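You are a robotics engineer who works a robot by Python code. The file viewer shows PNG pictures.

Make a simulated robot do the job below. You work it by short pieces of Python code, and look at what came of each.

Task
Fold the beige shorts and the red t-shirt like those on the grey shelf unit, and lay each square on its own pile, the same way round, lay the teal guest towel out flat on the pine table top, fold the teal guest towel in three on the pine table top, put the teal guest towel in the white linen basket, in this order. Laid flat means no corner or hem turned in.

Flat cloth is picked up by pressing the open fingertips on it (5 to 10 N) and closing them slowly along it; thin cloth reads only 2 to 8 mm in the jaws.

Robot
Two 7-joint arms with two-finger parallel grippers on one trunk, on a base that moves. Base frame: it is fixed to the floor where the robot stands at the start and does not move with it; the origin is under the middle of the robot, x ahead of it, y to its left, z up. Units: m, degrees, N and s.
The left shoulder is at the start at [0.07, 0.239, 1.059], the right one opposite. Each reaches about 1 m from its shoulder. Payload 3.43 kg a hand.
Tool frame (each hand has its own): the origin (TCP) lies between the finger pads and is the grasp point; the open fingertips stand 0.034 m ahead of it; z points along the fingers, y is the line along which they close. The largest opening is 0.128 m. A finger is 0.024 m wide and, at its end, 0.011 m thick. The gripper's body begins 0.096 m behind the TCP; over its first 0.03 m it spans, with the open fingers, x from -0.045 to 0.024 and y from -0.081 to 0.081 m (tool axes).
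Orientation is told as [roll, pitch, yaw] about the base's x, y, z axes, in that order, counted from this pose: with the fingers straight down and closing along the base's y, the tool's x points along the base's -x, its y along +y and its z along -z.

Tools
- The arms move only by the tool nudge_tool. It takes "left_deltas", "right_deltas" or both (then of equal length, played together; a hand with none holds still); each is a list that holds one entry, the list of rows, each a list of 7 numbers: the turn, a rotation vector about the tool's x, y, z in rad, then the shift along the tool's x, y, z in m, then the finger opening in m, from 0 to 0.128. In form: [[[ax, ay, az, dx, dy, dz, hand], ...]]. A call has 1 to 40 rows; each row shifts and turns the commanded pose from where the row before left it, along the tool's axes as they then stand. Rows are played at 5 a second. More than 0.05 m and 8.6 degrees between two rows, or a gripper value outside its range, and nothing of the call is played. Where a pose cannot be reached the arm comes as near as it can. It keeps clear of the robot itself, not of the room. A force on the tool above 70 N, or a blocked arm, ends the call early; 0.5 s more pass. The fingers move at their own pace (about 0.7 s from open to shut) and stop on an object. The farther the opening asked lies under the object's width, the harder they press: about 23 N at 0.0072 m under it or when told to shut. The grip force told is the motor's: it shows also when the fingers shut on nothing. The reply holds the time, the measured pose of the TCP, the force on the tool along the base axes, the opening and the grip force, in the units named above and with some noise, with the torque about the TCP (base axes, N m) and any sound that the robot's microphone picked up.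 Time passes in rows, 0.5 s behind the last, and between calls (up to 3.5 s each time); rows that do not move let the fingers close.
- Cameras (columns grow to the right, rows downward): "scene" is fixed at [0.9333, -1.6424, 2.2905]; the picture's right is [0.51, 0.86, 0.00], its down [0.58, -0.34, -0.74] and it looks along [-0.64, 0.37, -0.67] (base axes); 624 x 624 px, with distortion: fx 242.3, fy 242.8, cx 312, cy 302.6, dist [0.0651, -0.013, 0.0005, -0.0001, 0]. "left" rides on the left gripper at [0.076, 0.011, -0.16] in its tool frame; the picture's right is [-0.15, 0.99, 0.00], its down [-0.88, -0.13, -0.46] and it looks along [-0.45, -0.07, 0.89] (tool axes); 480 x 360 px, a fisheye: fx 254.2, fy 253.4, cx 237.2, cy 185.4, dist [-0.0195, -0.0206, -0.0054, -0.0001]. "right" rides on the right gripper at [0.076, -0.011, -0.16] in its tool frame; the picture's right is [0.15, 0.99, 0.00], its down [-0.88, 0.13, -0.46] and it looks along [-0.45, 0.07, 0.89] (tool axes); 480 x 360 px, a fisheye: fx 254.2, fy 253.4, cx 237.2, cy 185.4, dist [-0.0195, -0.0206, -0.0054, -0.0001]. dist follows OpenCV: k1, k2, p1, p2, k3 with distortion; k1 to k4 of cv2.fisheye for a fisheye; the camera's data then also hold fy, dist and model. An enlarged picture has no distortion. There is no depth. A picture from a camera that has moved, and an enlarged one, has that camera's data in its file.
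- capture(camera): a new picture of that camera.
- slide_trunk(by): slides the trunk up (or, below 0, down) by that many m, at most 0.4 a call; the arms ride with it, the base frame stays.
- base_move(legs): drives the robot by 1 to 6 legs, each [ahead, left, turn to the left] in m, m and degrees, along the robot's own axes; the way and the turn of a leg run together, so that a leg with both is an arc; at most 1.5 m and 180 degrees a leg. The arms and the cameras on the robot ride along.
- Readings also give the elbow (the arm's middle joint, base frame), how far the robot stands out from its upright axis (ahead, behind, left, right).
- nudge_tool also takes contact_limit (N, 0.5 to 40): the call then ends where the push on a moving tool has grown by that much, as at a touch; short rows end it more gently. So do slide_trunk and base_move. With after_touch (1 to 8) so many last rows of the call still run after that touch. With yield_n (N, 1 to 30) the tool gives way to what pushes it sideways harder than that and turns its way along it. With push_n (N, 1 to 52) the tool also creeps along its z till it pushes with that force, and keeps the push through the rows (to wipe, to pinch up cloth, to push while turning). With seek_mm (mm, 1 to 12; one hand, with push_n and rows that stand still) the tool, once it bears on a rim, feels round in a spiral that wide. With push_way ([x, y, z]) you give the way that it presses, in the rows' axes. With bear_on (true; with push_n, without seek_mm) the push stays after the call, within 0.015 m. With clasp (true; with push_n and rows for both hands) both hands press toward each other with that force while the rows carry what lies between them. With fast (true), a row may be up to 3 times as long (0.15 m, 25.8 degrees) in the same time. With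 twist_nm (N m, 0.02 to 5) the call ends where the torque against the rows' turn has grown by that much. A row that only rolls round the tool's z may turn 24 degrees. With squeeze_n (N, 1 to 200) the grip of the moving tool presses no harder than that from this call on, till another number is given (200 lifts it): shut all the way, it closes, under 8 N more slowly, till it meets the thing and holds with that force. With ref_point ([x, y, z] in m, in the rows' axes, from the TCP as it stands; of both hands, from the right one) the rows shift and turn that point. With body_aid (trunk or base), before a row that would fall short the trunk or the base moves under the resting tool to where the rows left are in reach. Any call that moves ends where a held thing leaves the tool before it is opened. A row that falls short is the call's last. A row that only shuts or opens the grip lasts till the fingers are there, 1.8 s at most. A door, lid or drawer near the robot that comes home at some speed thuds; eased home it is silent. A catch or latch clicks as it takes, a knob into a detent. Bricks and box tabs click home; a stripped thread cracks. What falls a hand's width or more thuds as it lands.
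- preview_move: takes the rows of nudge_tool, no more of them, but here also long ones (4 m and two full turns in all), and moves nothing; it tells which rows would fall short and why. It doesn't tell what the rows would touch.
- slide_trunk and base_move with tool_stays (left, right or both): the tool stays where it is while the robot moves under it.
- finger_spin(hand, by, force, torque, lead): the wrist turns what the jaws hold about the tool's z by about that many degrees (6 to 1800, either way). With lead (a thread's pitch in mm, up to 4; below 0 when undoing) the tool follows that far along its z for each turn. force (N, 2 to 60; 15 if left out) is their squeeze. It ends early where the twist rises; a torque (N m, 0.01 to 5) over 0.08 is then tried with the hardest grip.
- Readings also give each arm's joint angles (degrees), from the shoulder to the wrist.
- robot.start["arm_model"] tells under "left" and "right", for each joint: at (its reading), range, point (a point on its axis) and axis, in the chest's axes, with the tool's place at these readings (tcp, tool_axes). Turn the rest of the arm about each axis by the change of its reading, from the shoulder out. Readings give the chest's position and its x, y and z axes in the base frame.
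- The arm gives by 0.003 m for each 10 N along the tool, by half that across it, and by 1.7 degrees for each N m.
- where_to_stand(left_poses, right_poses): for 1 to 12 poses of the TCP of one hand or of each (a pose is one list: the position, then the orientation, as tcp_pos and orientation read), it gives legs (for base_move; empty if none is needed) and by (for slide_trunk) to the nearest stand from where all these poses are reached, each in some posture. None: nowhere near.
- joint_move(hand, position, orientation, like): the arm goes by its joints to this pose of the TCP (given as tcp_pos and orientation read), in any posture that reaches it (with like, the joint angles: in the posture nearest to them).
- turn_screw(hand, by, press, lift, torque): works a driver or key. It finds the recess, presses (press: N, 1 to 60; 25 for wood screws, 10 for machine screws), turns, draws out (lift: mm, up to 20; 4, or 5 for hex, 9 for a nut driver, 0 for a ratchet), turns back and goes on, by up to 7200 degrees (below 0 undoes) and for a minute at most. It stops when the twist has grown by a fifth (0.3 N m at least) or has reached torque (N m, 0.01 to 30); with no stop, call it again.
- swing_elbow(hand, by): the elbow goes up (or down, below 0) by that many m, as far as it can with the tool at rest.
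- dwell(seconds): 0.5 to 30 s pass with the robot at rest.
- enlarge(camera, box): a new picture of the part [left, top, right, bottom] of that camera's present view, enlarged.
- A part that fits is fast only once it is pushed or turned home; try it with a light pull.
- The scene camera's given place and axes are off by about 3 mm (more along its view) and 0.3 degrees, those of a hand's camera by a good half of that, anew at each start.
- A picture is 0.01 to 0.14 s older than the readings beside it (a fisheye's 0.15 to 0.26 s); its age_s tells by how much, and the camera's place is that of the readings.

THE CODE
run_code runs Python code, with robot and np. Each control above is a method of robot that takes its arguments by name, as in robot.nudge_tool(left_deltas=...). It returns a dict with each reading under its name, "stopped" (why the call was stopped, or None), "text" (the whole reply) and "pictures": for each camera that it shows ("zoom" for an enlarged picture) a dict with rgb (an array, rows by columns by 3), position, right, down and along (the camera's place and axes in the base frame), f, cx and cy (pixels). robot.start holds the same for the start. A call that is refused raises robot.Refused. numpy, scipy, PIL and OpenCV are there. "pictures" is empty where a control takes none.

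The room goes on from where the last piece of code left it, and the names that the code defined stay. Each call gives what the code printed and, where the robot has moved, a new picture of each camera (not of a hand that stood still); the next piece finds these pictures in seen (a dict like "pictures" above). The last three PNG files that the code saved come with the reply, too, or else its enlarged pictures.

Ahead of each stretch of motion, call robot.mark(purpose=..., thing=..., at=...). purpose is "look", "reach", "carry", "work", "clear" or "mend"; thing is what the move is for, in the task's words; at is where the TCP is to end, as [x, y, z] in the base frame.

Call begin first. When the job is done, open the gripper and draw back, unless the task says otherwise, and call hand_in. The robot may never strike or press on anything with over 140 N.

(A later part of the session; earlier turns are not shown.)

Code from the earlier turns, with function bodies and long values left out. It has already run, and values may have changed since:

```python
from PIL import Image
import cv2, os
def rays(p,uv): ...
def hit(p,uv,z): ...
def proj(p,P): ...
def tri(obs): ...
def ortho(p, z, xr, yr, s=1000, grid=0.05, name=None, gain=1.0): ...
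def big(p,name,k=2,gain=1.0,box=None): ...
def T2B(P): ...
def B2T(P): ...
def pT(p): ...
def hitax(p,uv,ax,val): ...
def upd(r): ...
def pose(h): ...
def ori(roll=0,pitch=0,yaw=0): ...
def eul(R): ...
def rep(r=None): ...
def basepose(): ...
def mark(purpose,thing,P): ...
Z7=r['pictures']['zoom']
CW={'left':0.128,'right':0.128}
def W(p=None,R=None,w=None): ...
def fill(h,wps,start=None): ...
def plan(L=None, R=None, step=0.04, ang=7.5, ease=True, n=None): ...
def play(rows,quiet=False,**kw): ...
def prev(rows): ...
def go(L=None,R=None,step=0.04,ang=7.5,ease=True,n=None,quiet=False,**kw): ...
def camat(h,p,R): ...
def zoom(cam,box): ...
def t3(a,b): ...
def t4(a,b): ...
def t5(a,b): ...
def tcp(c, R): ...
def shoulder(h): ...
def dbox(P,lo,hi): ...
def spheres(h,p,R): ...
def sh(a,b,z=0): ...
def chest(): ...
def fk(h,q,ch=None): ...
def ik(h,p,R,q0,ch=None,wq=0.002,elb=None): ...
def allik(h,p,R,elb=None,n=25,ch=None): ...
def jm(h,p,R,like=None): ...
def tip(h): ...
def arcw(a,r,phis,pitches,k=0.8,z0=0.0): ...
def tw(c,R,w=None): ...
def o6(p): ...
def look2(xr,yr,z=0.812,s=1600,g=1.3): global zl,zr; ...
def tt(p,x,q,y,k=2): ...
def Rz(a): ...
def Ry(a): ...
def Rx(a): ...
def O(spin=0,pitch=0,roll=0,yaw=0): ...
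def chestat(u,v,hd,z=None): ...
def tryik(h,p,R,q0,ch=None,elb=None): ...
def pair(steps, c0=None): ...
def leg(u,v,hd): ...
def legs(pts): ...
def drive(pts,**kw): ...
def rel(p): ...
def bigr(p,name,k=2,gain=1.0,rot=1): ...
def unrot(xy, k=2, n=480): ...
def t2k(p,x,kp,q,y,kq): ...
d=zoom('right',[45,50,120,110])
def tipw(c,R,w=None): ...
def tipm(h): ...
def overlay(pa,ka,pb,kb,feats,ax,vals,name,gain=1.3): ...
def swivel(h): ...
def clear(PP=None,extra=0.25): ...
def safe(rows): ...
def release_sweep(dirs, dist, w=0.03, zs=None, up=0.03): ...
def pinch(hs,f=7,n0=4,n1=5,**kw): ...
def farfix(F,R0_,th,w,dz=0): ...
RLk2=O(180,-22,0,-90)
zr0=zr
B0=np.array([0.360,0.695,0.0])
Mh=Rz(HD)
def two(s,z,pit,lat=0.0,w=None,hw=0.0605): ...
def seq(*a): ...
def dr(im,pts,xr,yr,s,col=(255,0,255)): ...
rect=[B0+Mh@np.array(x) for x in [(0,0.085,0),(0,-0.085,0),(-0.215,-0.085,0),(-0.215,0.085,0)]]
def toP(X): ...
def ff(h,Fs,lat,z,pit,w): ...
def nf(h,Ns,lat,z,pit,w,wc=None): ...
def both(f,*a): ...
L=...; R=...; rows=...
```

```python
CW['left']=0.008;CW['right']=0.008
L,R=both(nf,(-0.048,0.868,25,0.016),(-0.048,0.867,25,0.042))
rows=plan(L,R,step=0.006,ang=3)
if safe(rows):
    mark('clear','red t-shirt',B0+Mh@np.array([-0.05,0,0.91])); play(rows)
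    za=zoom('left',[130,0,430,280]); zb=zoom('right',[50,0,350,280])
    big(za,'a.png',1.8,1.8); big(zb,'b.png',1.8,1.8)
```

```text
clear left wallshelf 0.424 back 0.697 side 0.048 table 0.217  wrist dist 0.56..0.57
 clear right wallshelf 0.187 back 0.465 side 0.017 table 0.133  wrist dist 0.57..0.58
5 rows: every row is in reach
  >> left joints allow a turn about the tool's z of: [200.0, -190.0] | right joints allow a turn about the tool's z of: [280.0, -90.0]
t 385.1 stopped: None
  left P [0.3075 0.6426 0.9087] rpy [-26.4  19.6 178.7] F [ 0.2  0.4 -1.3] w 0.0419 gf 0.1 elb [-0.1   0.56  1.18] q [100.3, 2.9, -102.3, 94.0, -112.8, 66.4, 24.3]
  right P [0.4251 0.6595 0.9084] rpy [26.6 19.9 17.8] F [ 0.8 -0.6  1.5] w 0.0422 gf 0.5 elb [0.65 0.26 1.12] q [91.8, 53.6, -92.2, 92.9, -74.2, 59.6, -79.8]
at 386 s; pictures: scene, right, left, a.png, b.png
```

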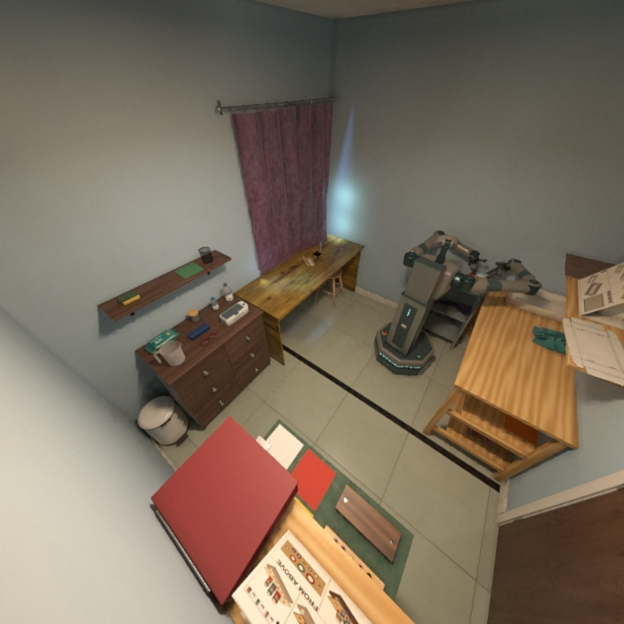

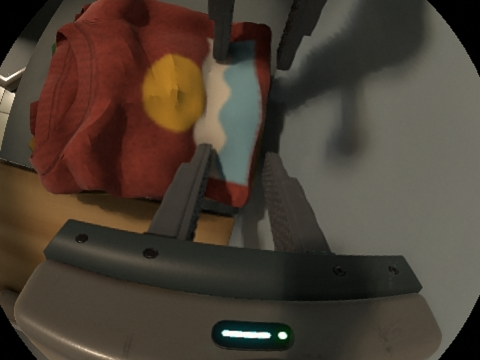

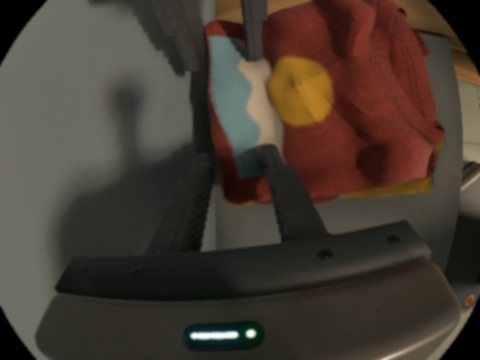

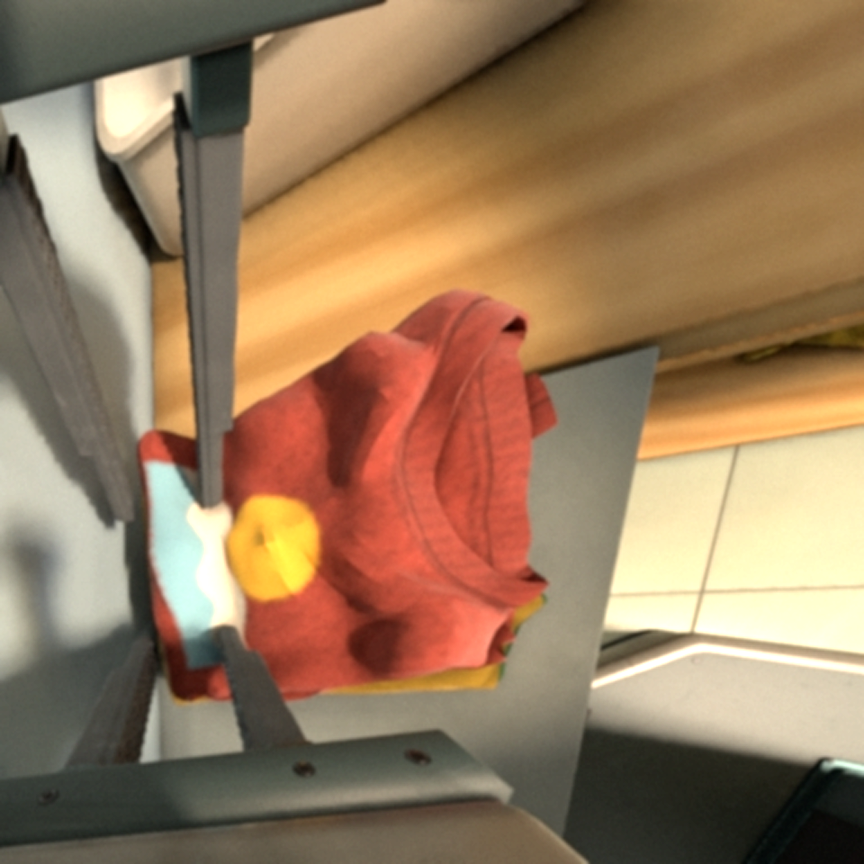

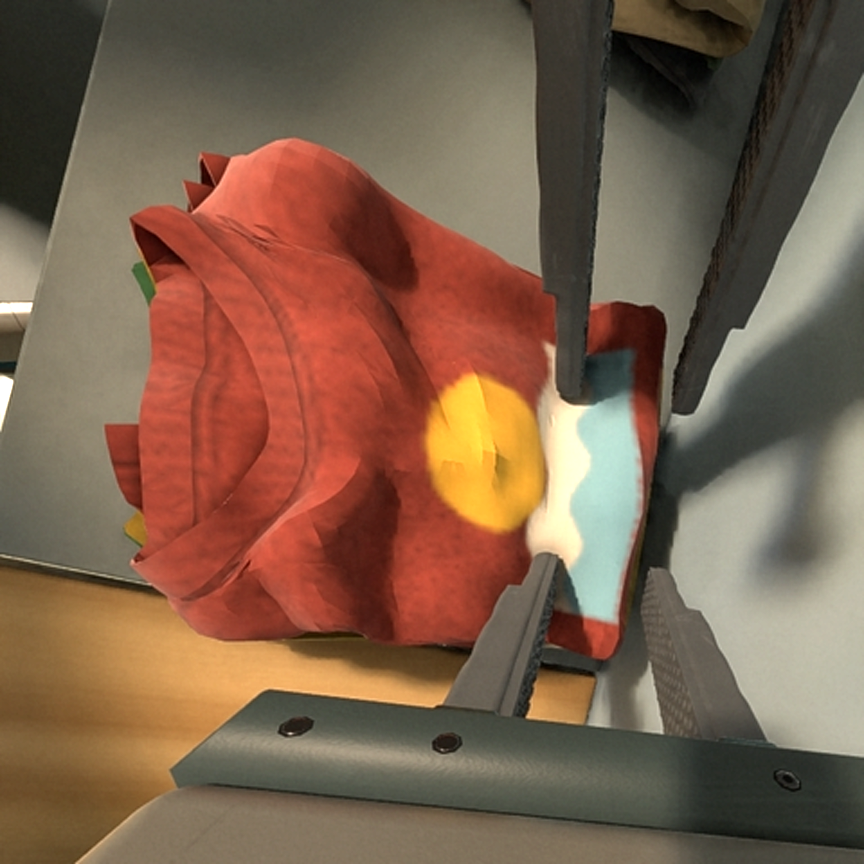

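```python
L,R=both(nf,(-0.060,0.895,25,0.042),(-0.08,0.935,18,0.042),(-0.13,0.955,8,0.03))
rows=plan(L,R,step=0.025)
if safe(rows):
    play(rows)
    za=zoom('left',[100,20,380,280]); zb=zoom('right',[100,20,380,280])
    big(za,'a.png',1.8,1.8); big(zb,'b.png',1.8,1.8)
    im=ortho(zb,0.875,(0.22,0.54),(0.40,0.74),s=2000,gain=1.8); Image.fromarray(dr(im,rect,(0.22,0.54),(0.40,0.74),2000)).save('o2.png')
```

```text
clear left wallshelf 0.405 back 0.695 side 0.048 table 0.221  wrist dist 0.57..0.58
 clear right wallshelf 0.174 back 0.464 side 0.017 table 0.138  wrist dist 0.57..0.59
6 rows: every row is in reach
  >> left joints allow a turn about the tool's z of: [190.0, -150.0] | right joints allow a turn about the tool's z of: [260.0, -100.0]
t 387.5 stopped: None
  left P [0.317  0.5672 0.9928] rpy [  -9.2   22.1 -175.5] F [ 0.1  1.4 -0.3] w 0.0298 gf 0.0 elb [-0.11  0.56  1.21] q [104.5, 3.7, -91.6, 94.6, -91.9, 70.2, 21.5]
  right P [0.4363 0.584  0.9928] rpy [ 8.9 21.6 11.3] F [ 0.2 -0.3  2.1] w 0.0295 gf 0.1 elb [0.65 0.25 1.17] q [103.0, 54.6, -93.0, 93.7, -64.2, 82.1, -72.0]
at 388 s; pictures: scene, right, left, a.png, b.png, o2.png
```

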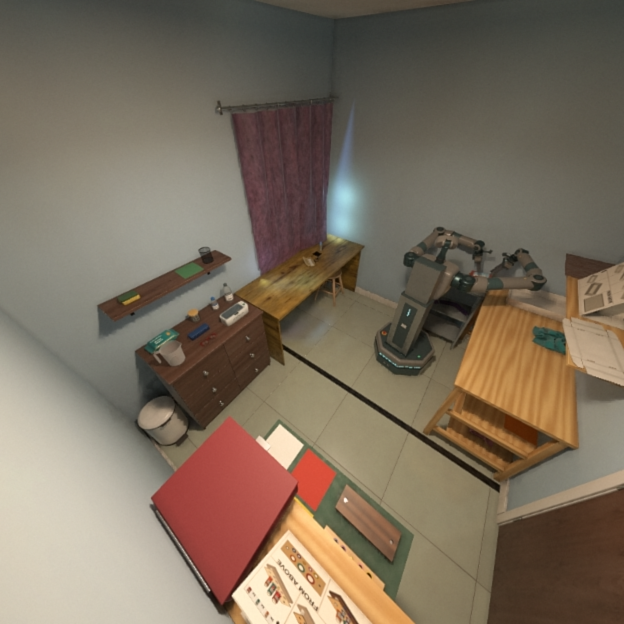

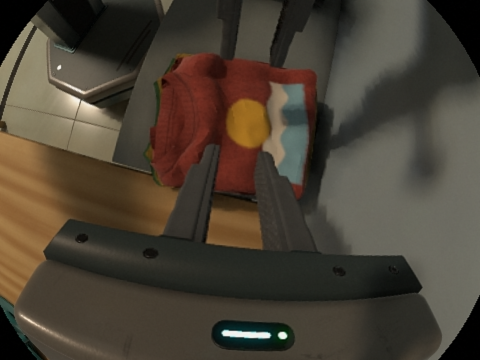

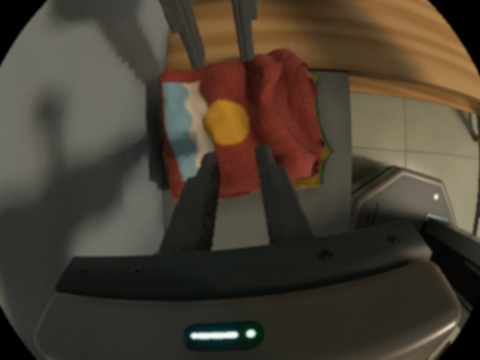

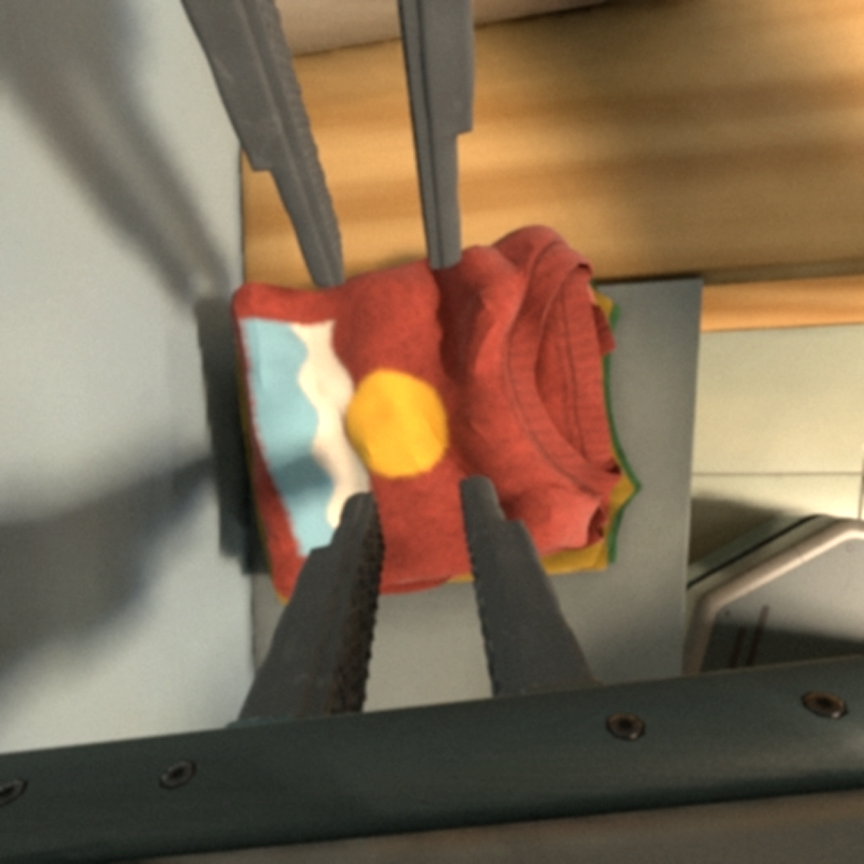

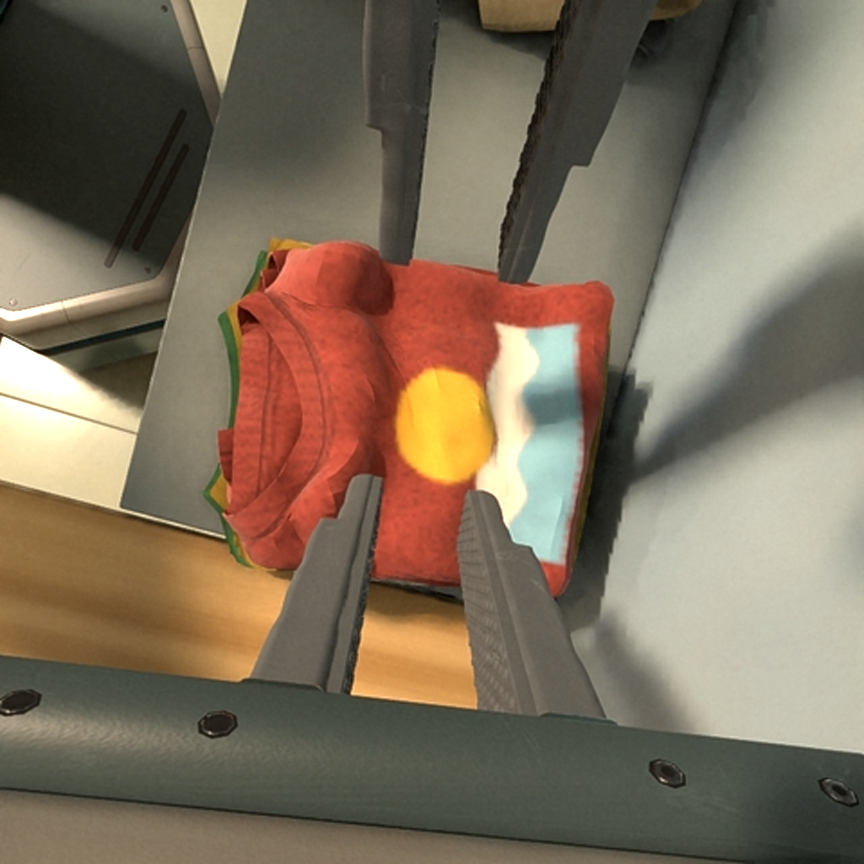

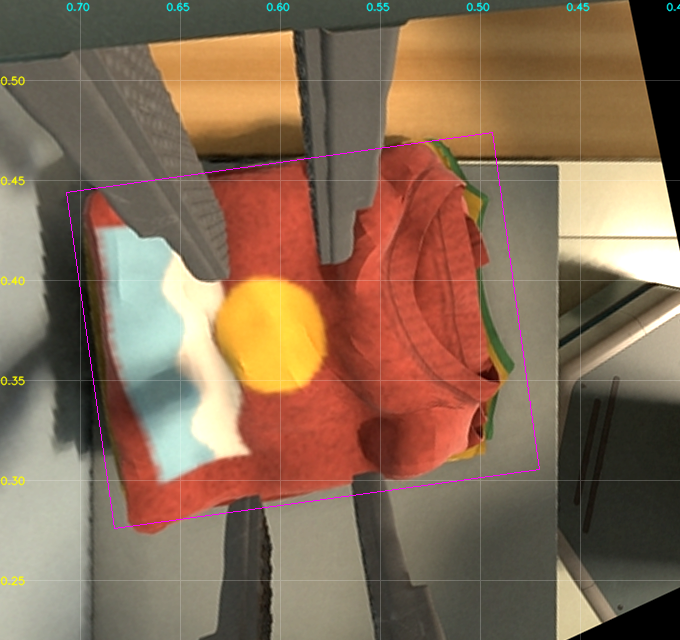

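```python
def sweep(pa,pb,xr,yr,zs,s=1500,win=21):
    best=None
    sc=[]
    for z in zs:
        A=ortho(pa,z,xr,yr,s=s,grid=0).astype(np.float32); B=ortho(pb,z,xr,yr,s=s,grid=0).astype(np.float32)
        A=np.log(A.sum(2)+10);B=np.log(B.sum(2)+10)
        A=cv2.GaussianBlur(A,(0,0),1.2);B=cv2.GaussianBlur(B,(0,0),1.6)
        A=A-cv2.GaussianBlur(A,(0,0),8);B=B-cv2.GaussianBlur(B,(0,0),8)
        f=lambda X:cv2.GaussianBlur(X,(0,0),win/3)
        sc.append(f(A*B)/np.sqrt(f(A*A)*f(B*B)+1e-9))
    sc=np.array(sc); return np.array(zs)[sc.argmax(0)],sc.max(0)
xr,yr=(0.26,0.49),(0.46,0.72)
Z,C=sweep(za,zb,xr,yr,np.arange(0.85,0.93,0.002))
np.set_printoptions(linewidth=200)
for lat in np.arange(-0.075,0.08,0.015):
    row=[]
    for s_ in np.arange(-0.005,-0.21,-0.015):
        p=B0+Mh@np.array([s_,lat,0]); i=int((xr[1]-p[0])*1500); j=int((yr[1]-p[1])*1500)
        row.append('%3d'%round((Z[i,j]-0.855)*1000) if C[i,j]>0.6 else '  .')
    print('%6.3f'%lat,' '.join(row))
for nm,a,b in [('print FR',(243,319),(563,563)),('print FL',(300,556),(579,323)),('collar L',(619,468),(238,304)),('collar R',(590,270),(222,517)),('hem',(614,349),(218,431))]:
    X,e=tri([(za,(a[0]/1.8,a[1]/1.8)),(zb,(b[0]/1.8,b[1]/1.8))]); print(nm,e,toP(X))
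```

```text
-0.075   .   .   .   .   .   .   .   .   .   .   .   .   .   .
-0.060  -5  23  39  43   .   .   .   .   .   .  31  27   .  -5
-0.045  -5  11  41  49   .   .  19   .   .   .  21  21  17   .
-0.030  -5  15  37  69   .  21  21  19   .  33  21  13  17  13
-0.015  -5  17  35  29  19  17  21  19  23  29  23   9  19   .
 0.000  21   9  47  21  33  33  25  27  21  31  29  19  13  -5
 0.015   .   .  27  27  31  33  29  15  19  35  29  19  13  -1
 0.030   .  35  33  19   .  25  27  23  25  39  31  25  11  -1
 0.045   .  -5  35  63   .   .  21  19   .   .  33  27   .  11
 0.060  75   .  31  33   .   .   .   .  75   .   .  25   1   .
 0.075   .   .   .   .   .   .   .   .  37  75   .  23   1   .
print FR [0.0017, 0.0017] [-0.024 -0.063  0.895]
print FL [0.0011, 0.0011] [-0.032  0.061  0.887]
collar L [0.0003, 0.0003] [-0.201  0.039  0.877]
collar R [0.0, 0.0] [-0.201 -0.064  0.855]
hem [0.0005, 0.0005] [-0.206 -0.02   0.864]
at 388 s; pictures: none, as the robot has not moved
```

```python
L,R=[],[]
for s_,z,p,w in [(-0.150,0.905,2,0.012),(-0.156,0.88,0,0.012),(-0.165,0.867,0,0.012),(-0.178,0.865,0,0.012)]:
    L.append(nf('left',s_-0.003,0.068,z,p,w)); R.append(nf('right',s_+0.003,-0.064,z,p,w))
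r1=plan(L,R,step=0.012)
if safe(r1):
    mark('work','red t-shirt',B0+Mh@np.array([-0.172,0,0.90])); play(r1)
    L,R=both(nf,(-0.185,0.90,0,0.012),(-0.20,0.96,3,0.02))
    L[0]=nf('left',-0.186,0.068,0.90,0,0.012);R[0]=nf('right',-0.18,-0.064,0.90,0,0.012)
    mark('clear','red t-shirt',B0+Mh@np.array([-0.19,0,0.995])); go(L,R,step=0.03)
    za=zoom('left',[60,20,320,280]); zb=zoom('right',[160,20,420,280])
    big(za,'a.png',1.8,1.8); big(zb,'b.png',1.8,1.8)
    im=ortho(zb,0.875,(0.22,0.54),(0.40,0.74),s=2000,gain=1.8); Image.fromarray(dr(im,rect,(0.22,0.54),(0.40,0.74),2000)).save('o2.png')
```

```text
clear left wallshelf 0.407 back 0.696 side 0.091 table 0.237  wrist dist 0.54..0.57
 clear right wallshelf 0.169 back 0.456 side 0.060 table 0.163  wrist dist 0.56..0.58
11 rows: every row is in reach
  >> left joints allow a turn about the tool's z of: [200.0, -140.0] | right joints allow a turn about the tool's z of: [260.0, -100.0]
t 390.1 stopped: None
  left P [0.3147 0.5124 0.9007] rpy [  -0.2   21.8 -172.1] F [0.  1.6 0.1] w 0.0116 gf 0.0 elb [-0.1   0.57  1.15] q [96.0, 3.7, -94.5, 100.7, -95.7, 65.4, 28.9]
  right P [0.4481 0.5368 0.9011] rpy [ 0.2 22.3  8.1] F [ 0.3 -0.4  1.9] w 0.0114 gf 0.0 elb [0.66 0.23 1.13] q [96.4, 58.0, -96.8, 98.1, -66.0, 80.5, -71.9]
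  >> left joints allow a turn about the tool's z of: [200.0, -140.0] | right joints allow a turn about the tool's z of: [260.0, -110.0]
t 391.9 stopped: None
  left P [0.3286 0.4966 0.9967] rpy [  -2.8   21.9 -173.1] F [-0.7  1.2 -0.3] w 0.0188 gf 0.0 elb [-0.09  0.55  1.22] q [104.6, 1.3, -89.1, 99.3, -88.5, 70.6, 29.4]
  right P [0.4461 0.5138 0.9966] rpy [ 3. 22.  9.] F [ 0.  -0.4  1.6] w 0.0211 gf 0.0 elb [0.67 0.21 1.17] q [104.9, 60.8, -93.3, 102.2, -61.7, 86.8, -67.6]
at 392 s; pictures: scene, right, left, a.png, b.png, o2.png
```

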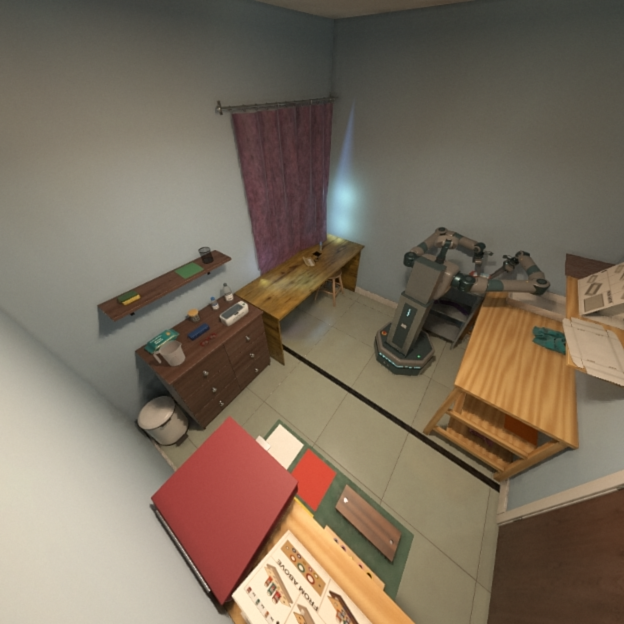

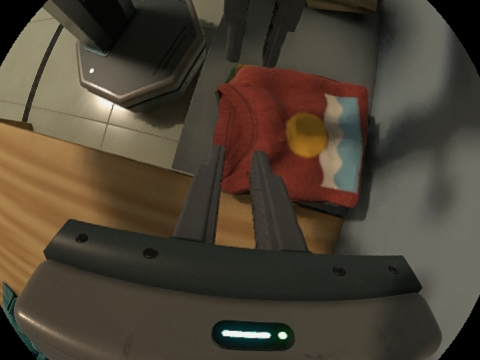

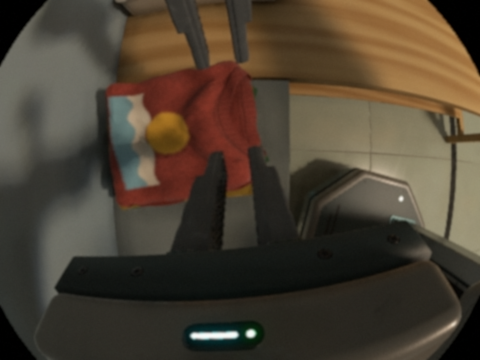

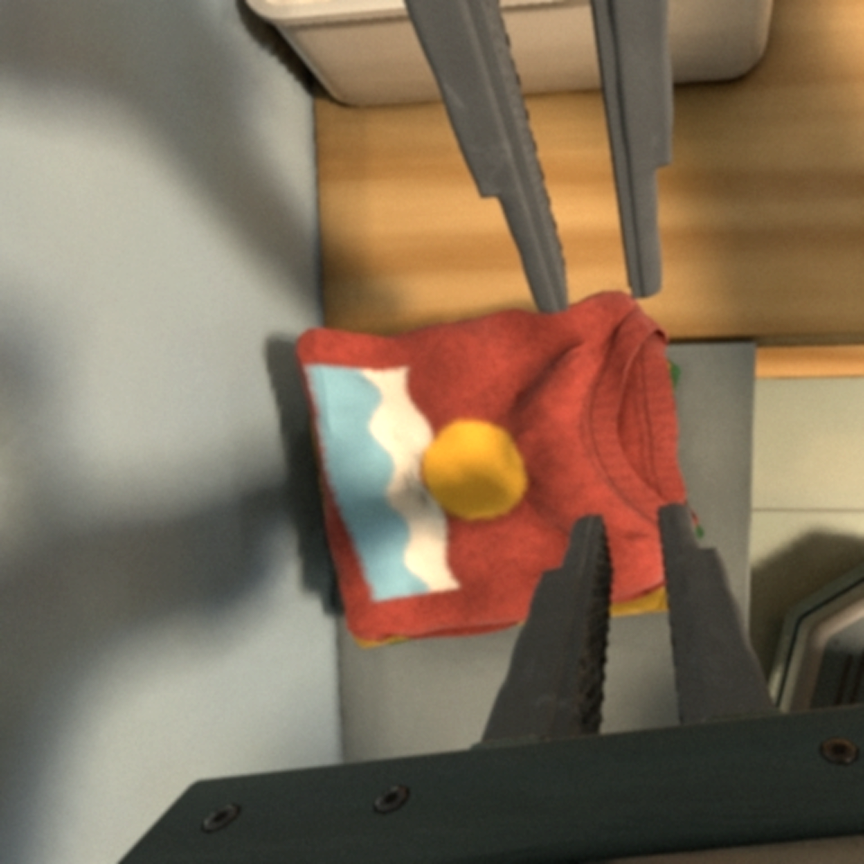

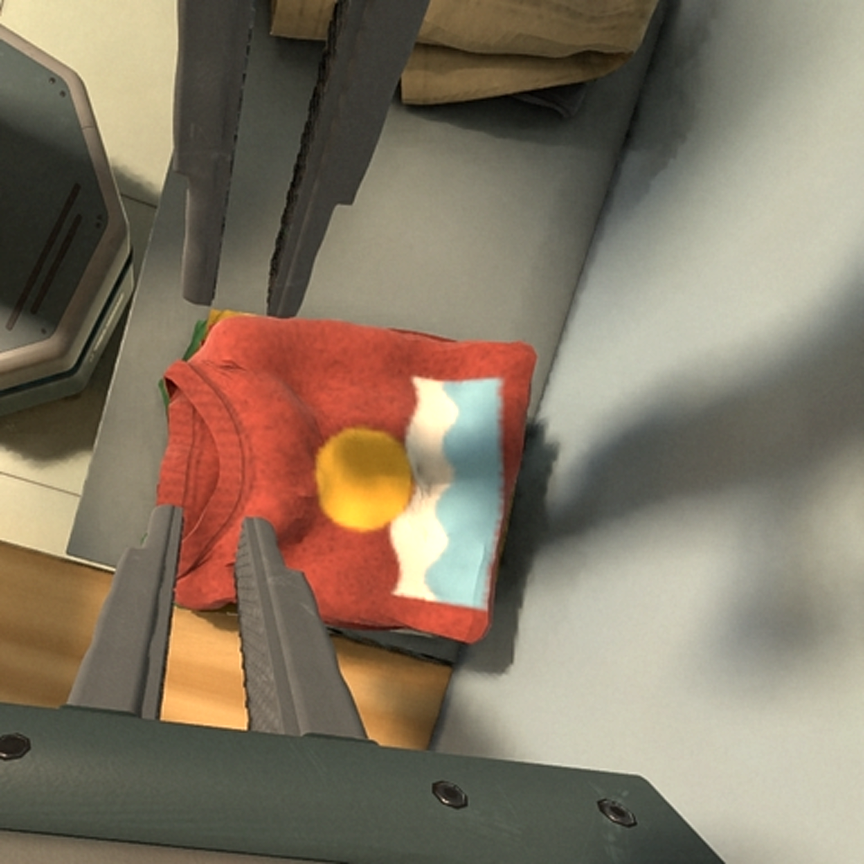

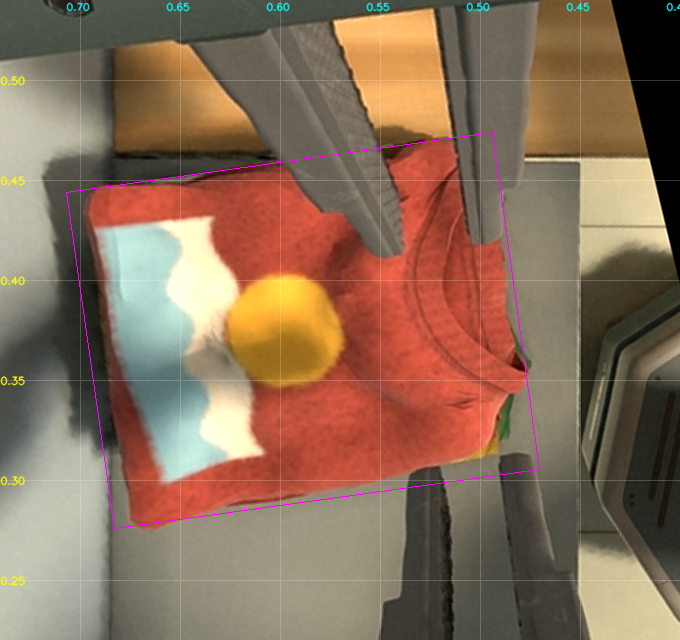

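```python
zs=zoom('right',[240,0,420,90]); big(zs,'a.png',2,2.0)
ortho(zr0,0.83,(-0.2,0.2),(0.40,0.74),s=2000,gain=1.8,name='o1.png')
zr=pT(robot.capture(camera='right')['pictures']['right']); ortho(zr,0.81,(-0.2,0.2),(0.40,0.74),s=2000,gain=1.8,name='o2.png')
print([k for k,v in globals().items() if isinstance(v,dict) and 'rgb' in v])
```

```text
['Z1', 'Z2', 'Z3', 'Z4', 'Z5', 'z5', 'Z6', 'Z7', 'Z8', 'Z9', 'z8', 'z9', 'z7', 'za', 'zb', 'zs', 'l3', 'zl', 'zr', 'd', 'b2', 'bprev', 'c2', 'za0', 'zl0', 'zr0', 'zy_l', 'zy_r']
at 392 s; pictures: a.png, o1.png, o2.png
```

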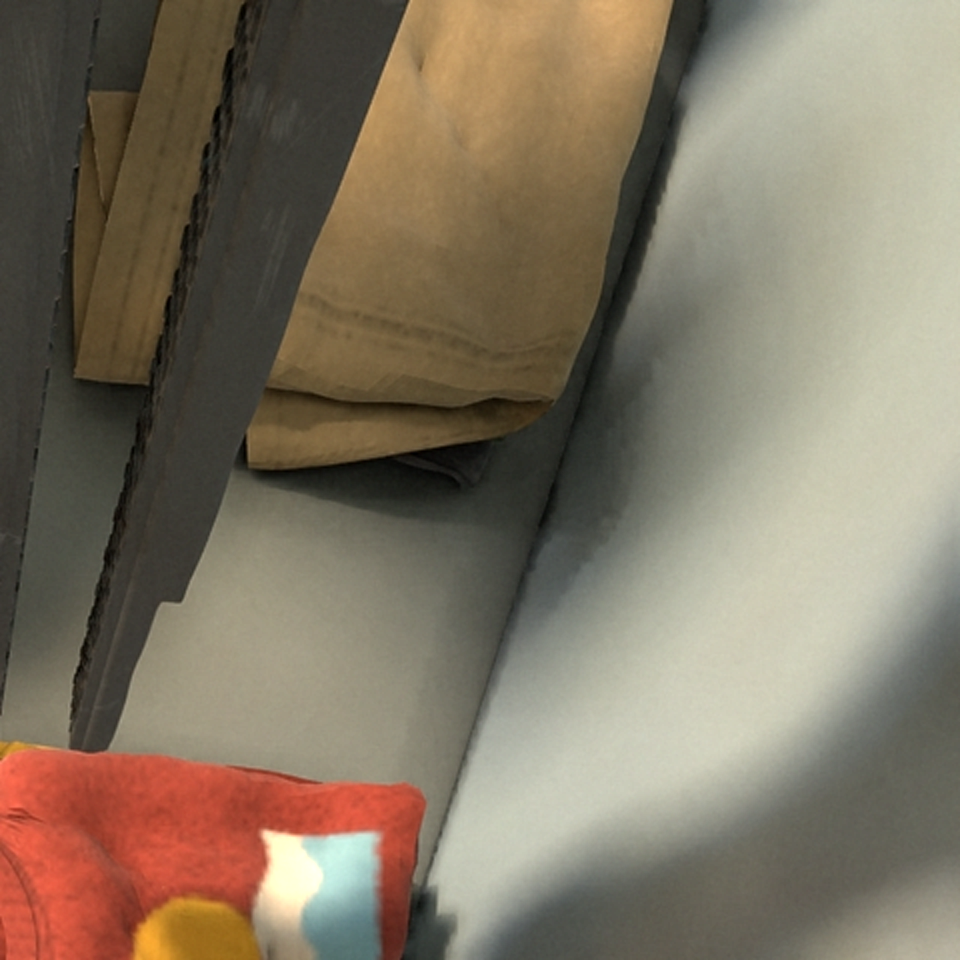

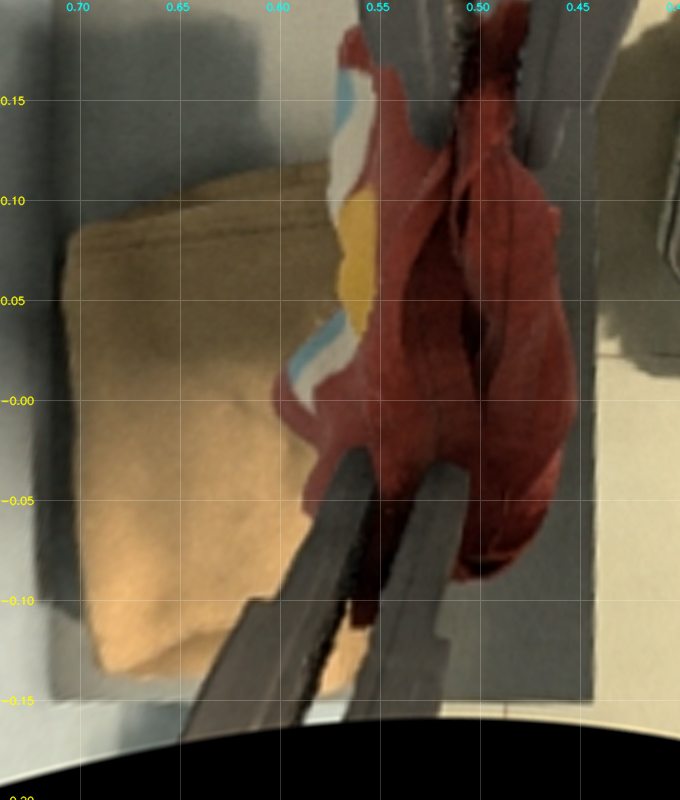

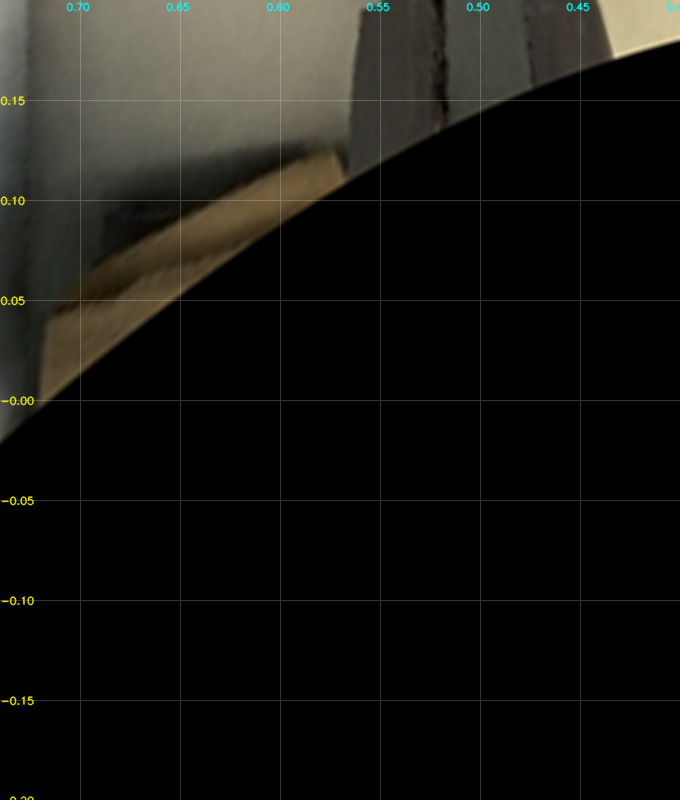

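```python
M9=Rz(90)
L=[tw([0.20,0.47,1.02],Rz(94)@RLk2,0.03),tw([-0.16,0.47,1.02],M9@Ry(-12)@O(180,-10,0,-90),0.05)]
R=[tw([0.36,0.48,1.02],Rz(94)@O(-180,-22,0,90),0.03),tw([0.16,0.47,1.02],M9@Ry(-12)@O(-180,-10,0,90),0.05)]
rows=plan(L,R,step=0.04)
if safe(rows):
    mark('look','beige shorts',[0.0,0.47,1.05]); play(rows)
    look2((-0.2,0.2),(0.40,0.74),z=0.835,s=2000,g=1.8); big(zr,'b.png',2,1.8)
```

```text
clear left wallshelf 0.396 back 0.686 side 0.151 table 0.304  wrist dist 0.31..0.55
 clear right wallshelf 0.167 back 0.457 side 0.120 table 0.256  wrist dist 0.41..0.54
14 rows: every row is in reach
  >> left joints allow a turn about the tool's z of: [180.0, -170.0] | right joints allow a turn about the tool's z of: [230.0, -170.0]
t 396.1 stopped: None
  left P [-0.1541  0.4625  1.0544] rpy [-12.3  10.  177.7] F [ 0.2  1.1 -0.9] w 0.0498 gf 0.1 elb [-0.52  0.41  1.2 ] q [114.0, 64.9, -77.0, 143.8, -68.4, 91.8, 2.6]
  right P [0.1531 0.4611 1.054 ] rpy [12.2  9.6  2.5] F [ 0.5 -0.1  0.7] w 0.05 gf 0.1 elb [0.52 0.34 1.3 ] q [120.6, 30.2, -93.1, 127.8, -72.6, 73.0, -5.5]
at 396 s; pictures: scene, right, left, o1.png, o2.png, b.png
```

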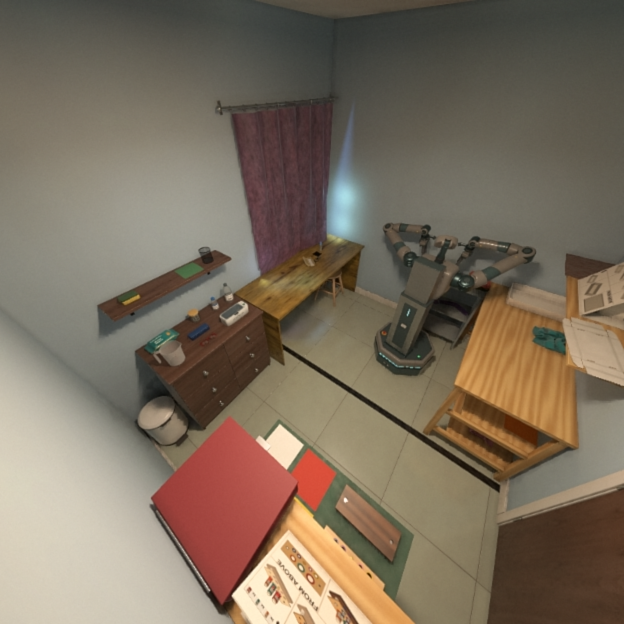

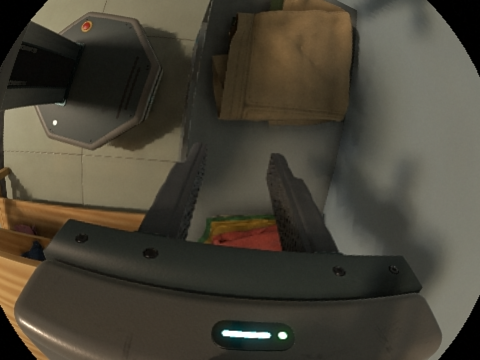

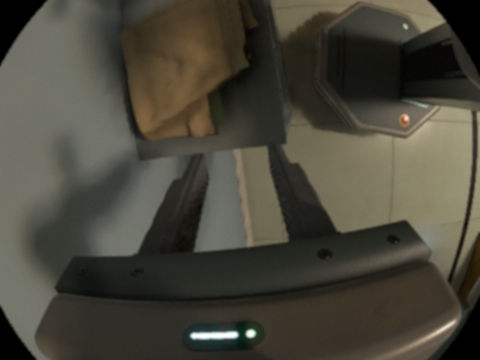

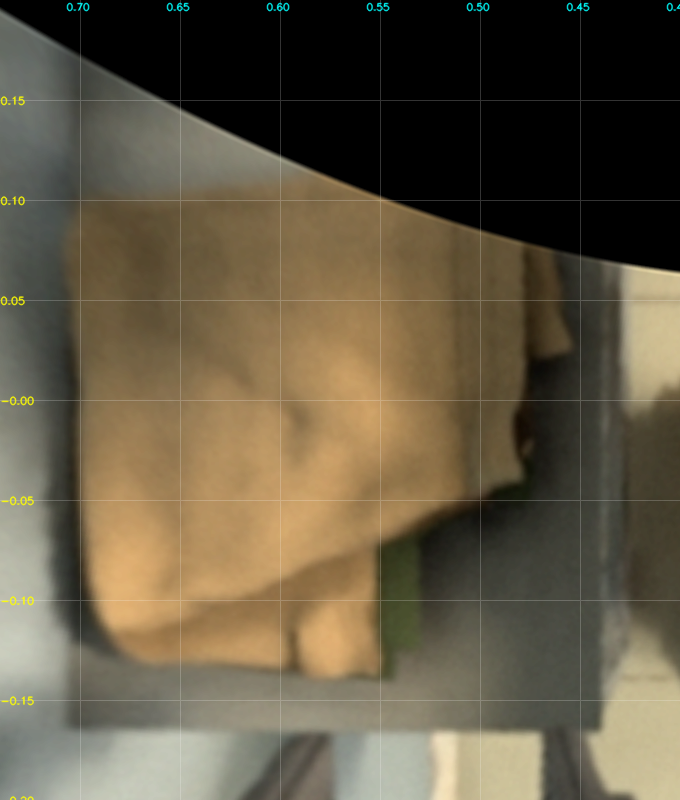

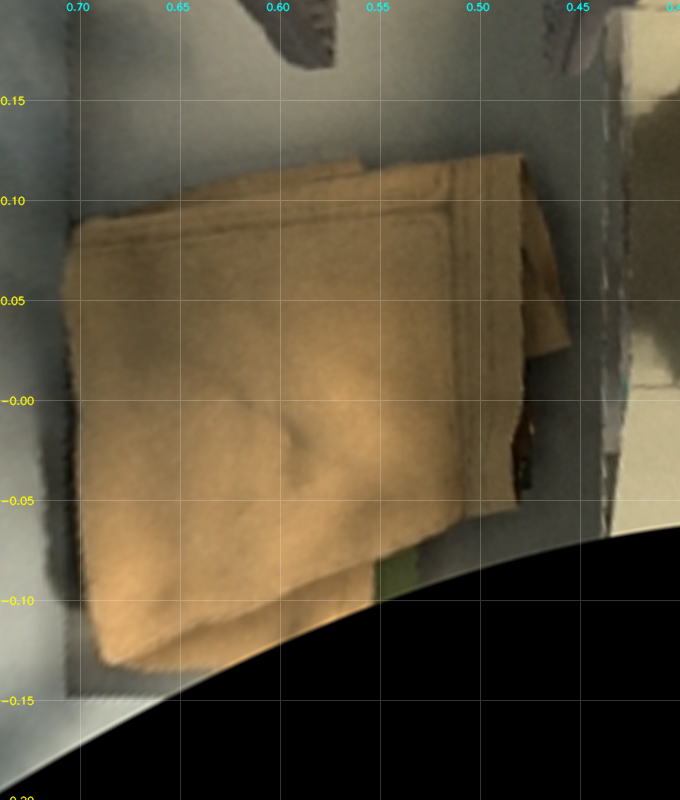

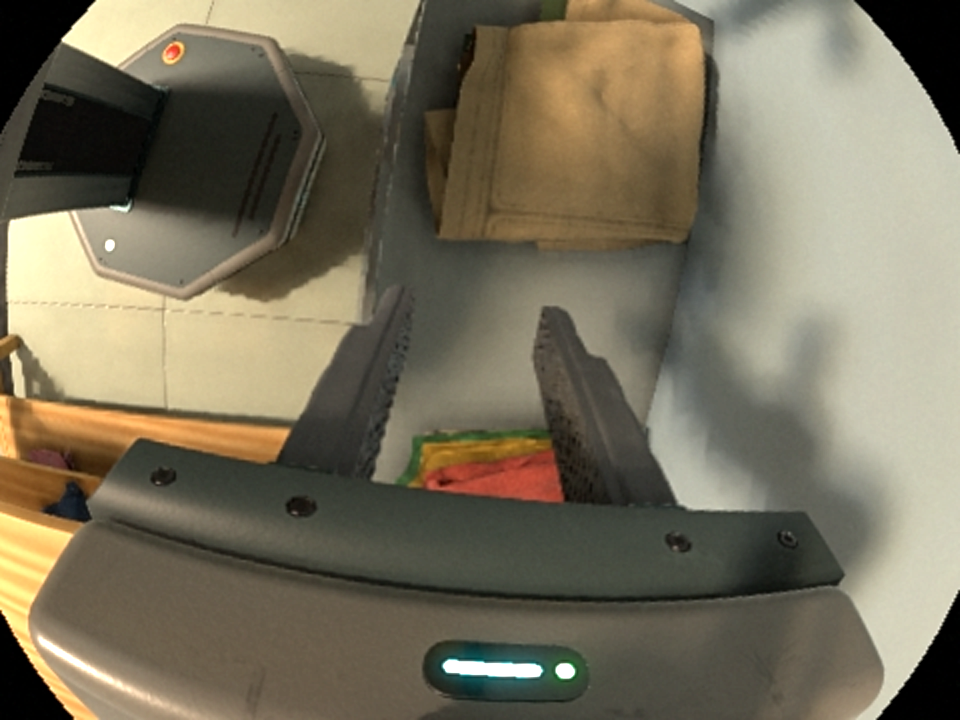

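```python
sa=zoom('left',[115,0,275,150]); sb=zoom('right',[200,0,365,140])
big(sa,'a.png',2,2.2); big(sb,'b.png',2,2.2)
ims=[]
for k in ['Z1', 'Z2', 'Z3', 'Z4', 'Z5', 'z5', 'Z6', 'Z7', 'Z8', 'Z9', 'z8', 'z9', 'z7','l3','d','b2','bprev','c2']:
    im=cv2.resize(globals()[k]['rgb'],(240,240)); im=np.ascontiguousarray(np.clip(im*1.3,0,255).astype(np.uint8)); cv2.putText(im,k,(5,20),0,0.7,(255,255,0),2); ims.append(im)
Image.fromarray(np.vstack([np.hstack(ims[i:i+6]) for i in (0,6,12)])).save('c.png')
```

```text
at 396 s; pictures: a.png, b.png, c.png
```

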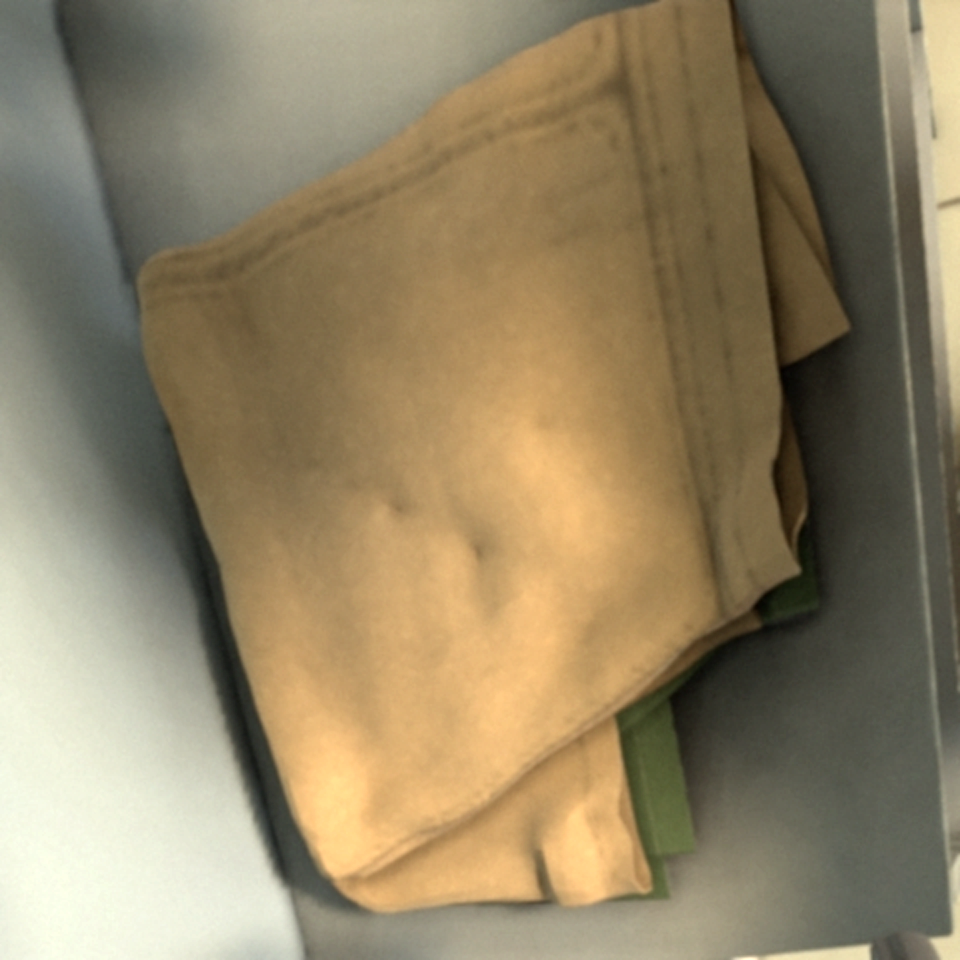

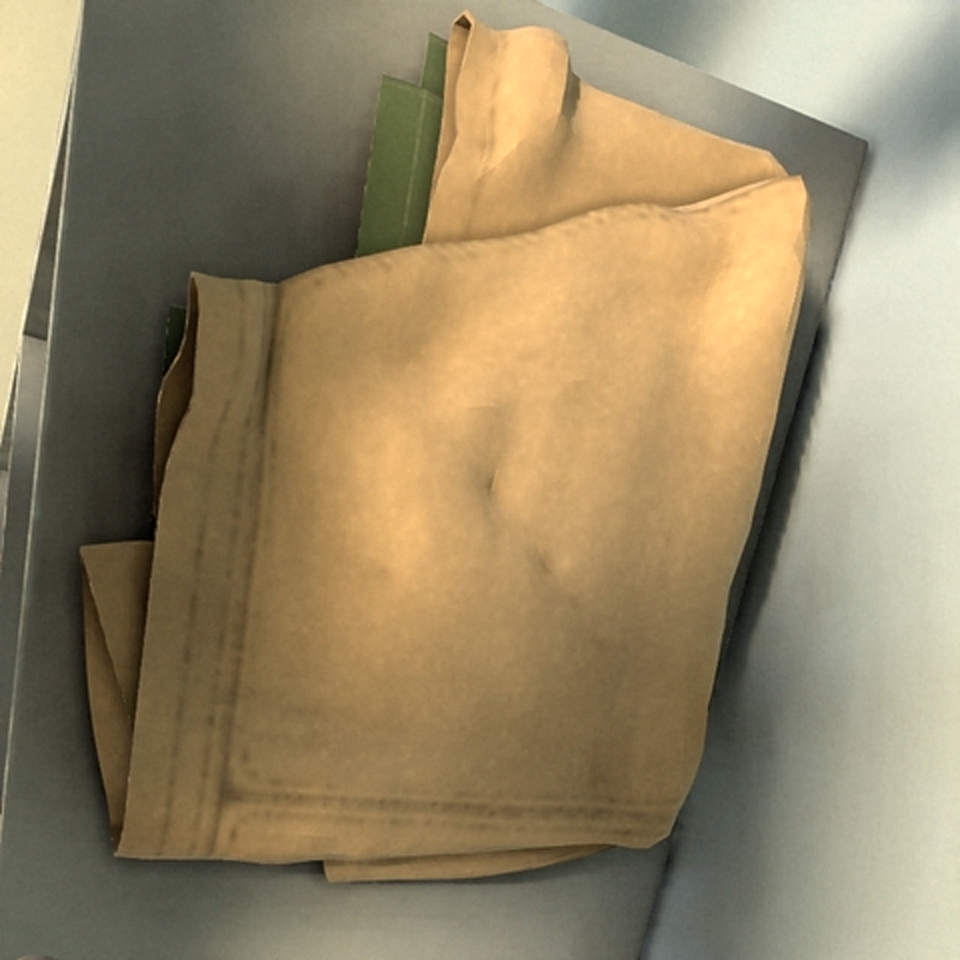

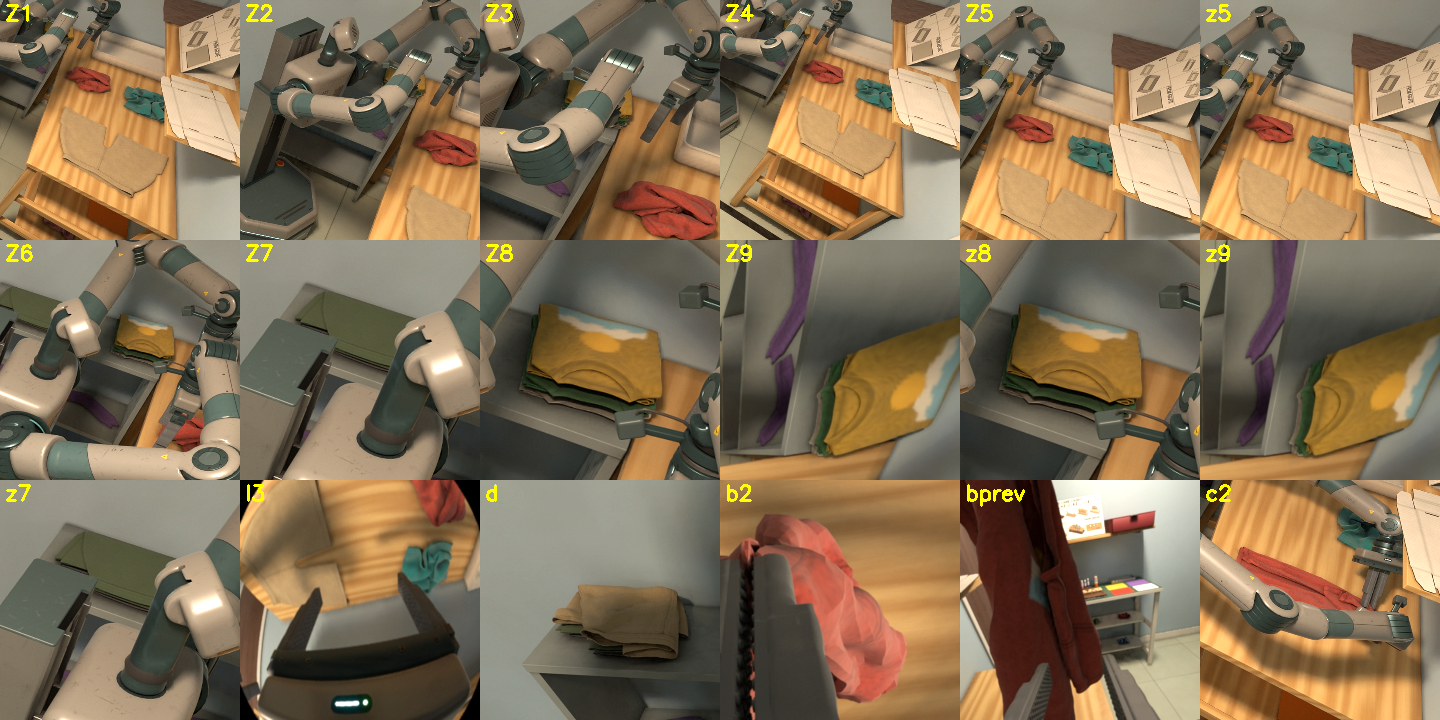

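```python
big(d,'a.png',4,2.0,box=[120,180,420,380]); big(Z7,'b.png',2.5,1.6,box=[60,90,420,330]); print(d['position'],d['along'],d['rgb'].shape,Z7['rgb'].shape)
for nm,a,b in [('top waist L',(800,572),(191,273)),('low waist corner',(850,329),(80,547)),('waist R',(732,0),(117,856)),('leg hem L',(650,890),(464,12)),('olive waist L',(818,606),(170,307)),('olive hem1',(694,851),(384,76)),('olive hem2',(668,896),(430,34)),('fold L',(333,877),(803,177)),('fold R',(142,266),(660,845))]:
    X,e=tri([(sa,(a[0]/2,a[1]/2)),(sb,(b[0]/2,b[1]/2))]); print(nm,X,e)
```

```text
[ 0.4987 -0.3219  1.3518] [ 0.169   0.5577 -0.8127] (480, 480, 3) (624, 624, 3)
top waist L [-0.0442  0.4755  0.8577] [0.0013, 0.0013]
low waist corner [0.0272 0.4551 0.8279] [0.0012, 0.0012]
waist R [0.1256 0.4826 0.8149] [0.0015, 0.0015]
leg hem L [-0.1375  0.5512  0.8374] [0.0023, 0.0023]
olive waist L [-0.0493  0.4767  0.8197] [0.0011, 0.0011]
olive hem1 [-0.1263  0.5359  0.8196] [0.0013, 0.0013]
olive hem2 [-0.1423  0.5499  0.817 ] [0.001, 0.001]
fold L [-0.1153  0.6667  0.8617] [0.001, 0.001]
fold R [0.09   0.6856 0.8551] [0.0019, 0.0019]
at 396 s; pictures: a.png, b.png
```

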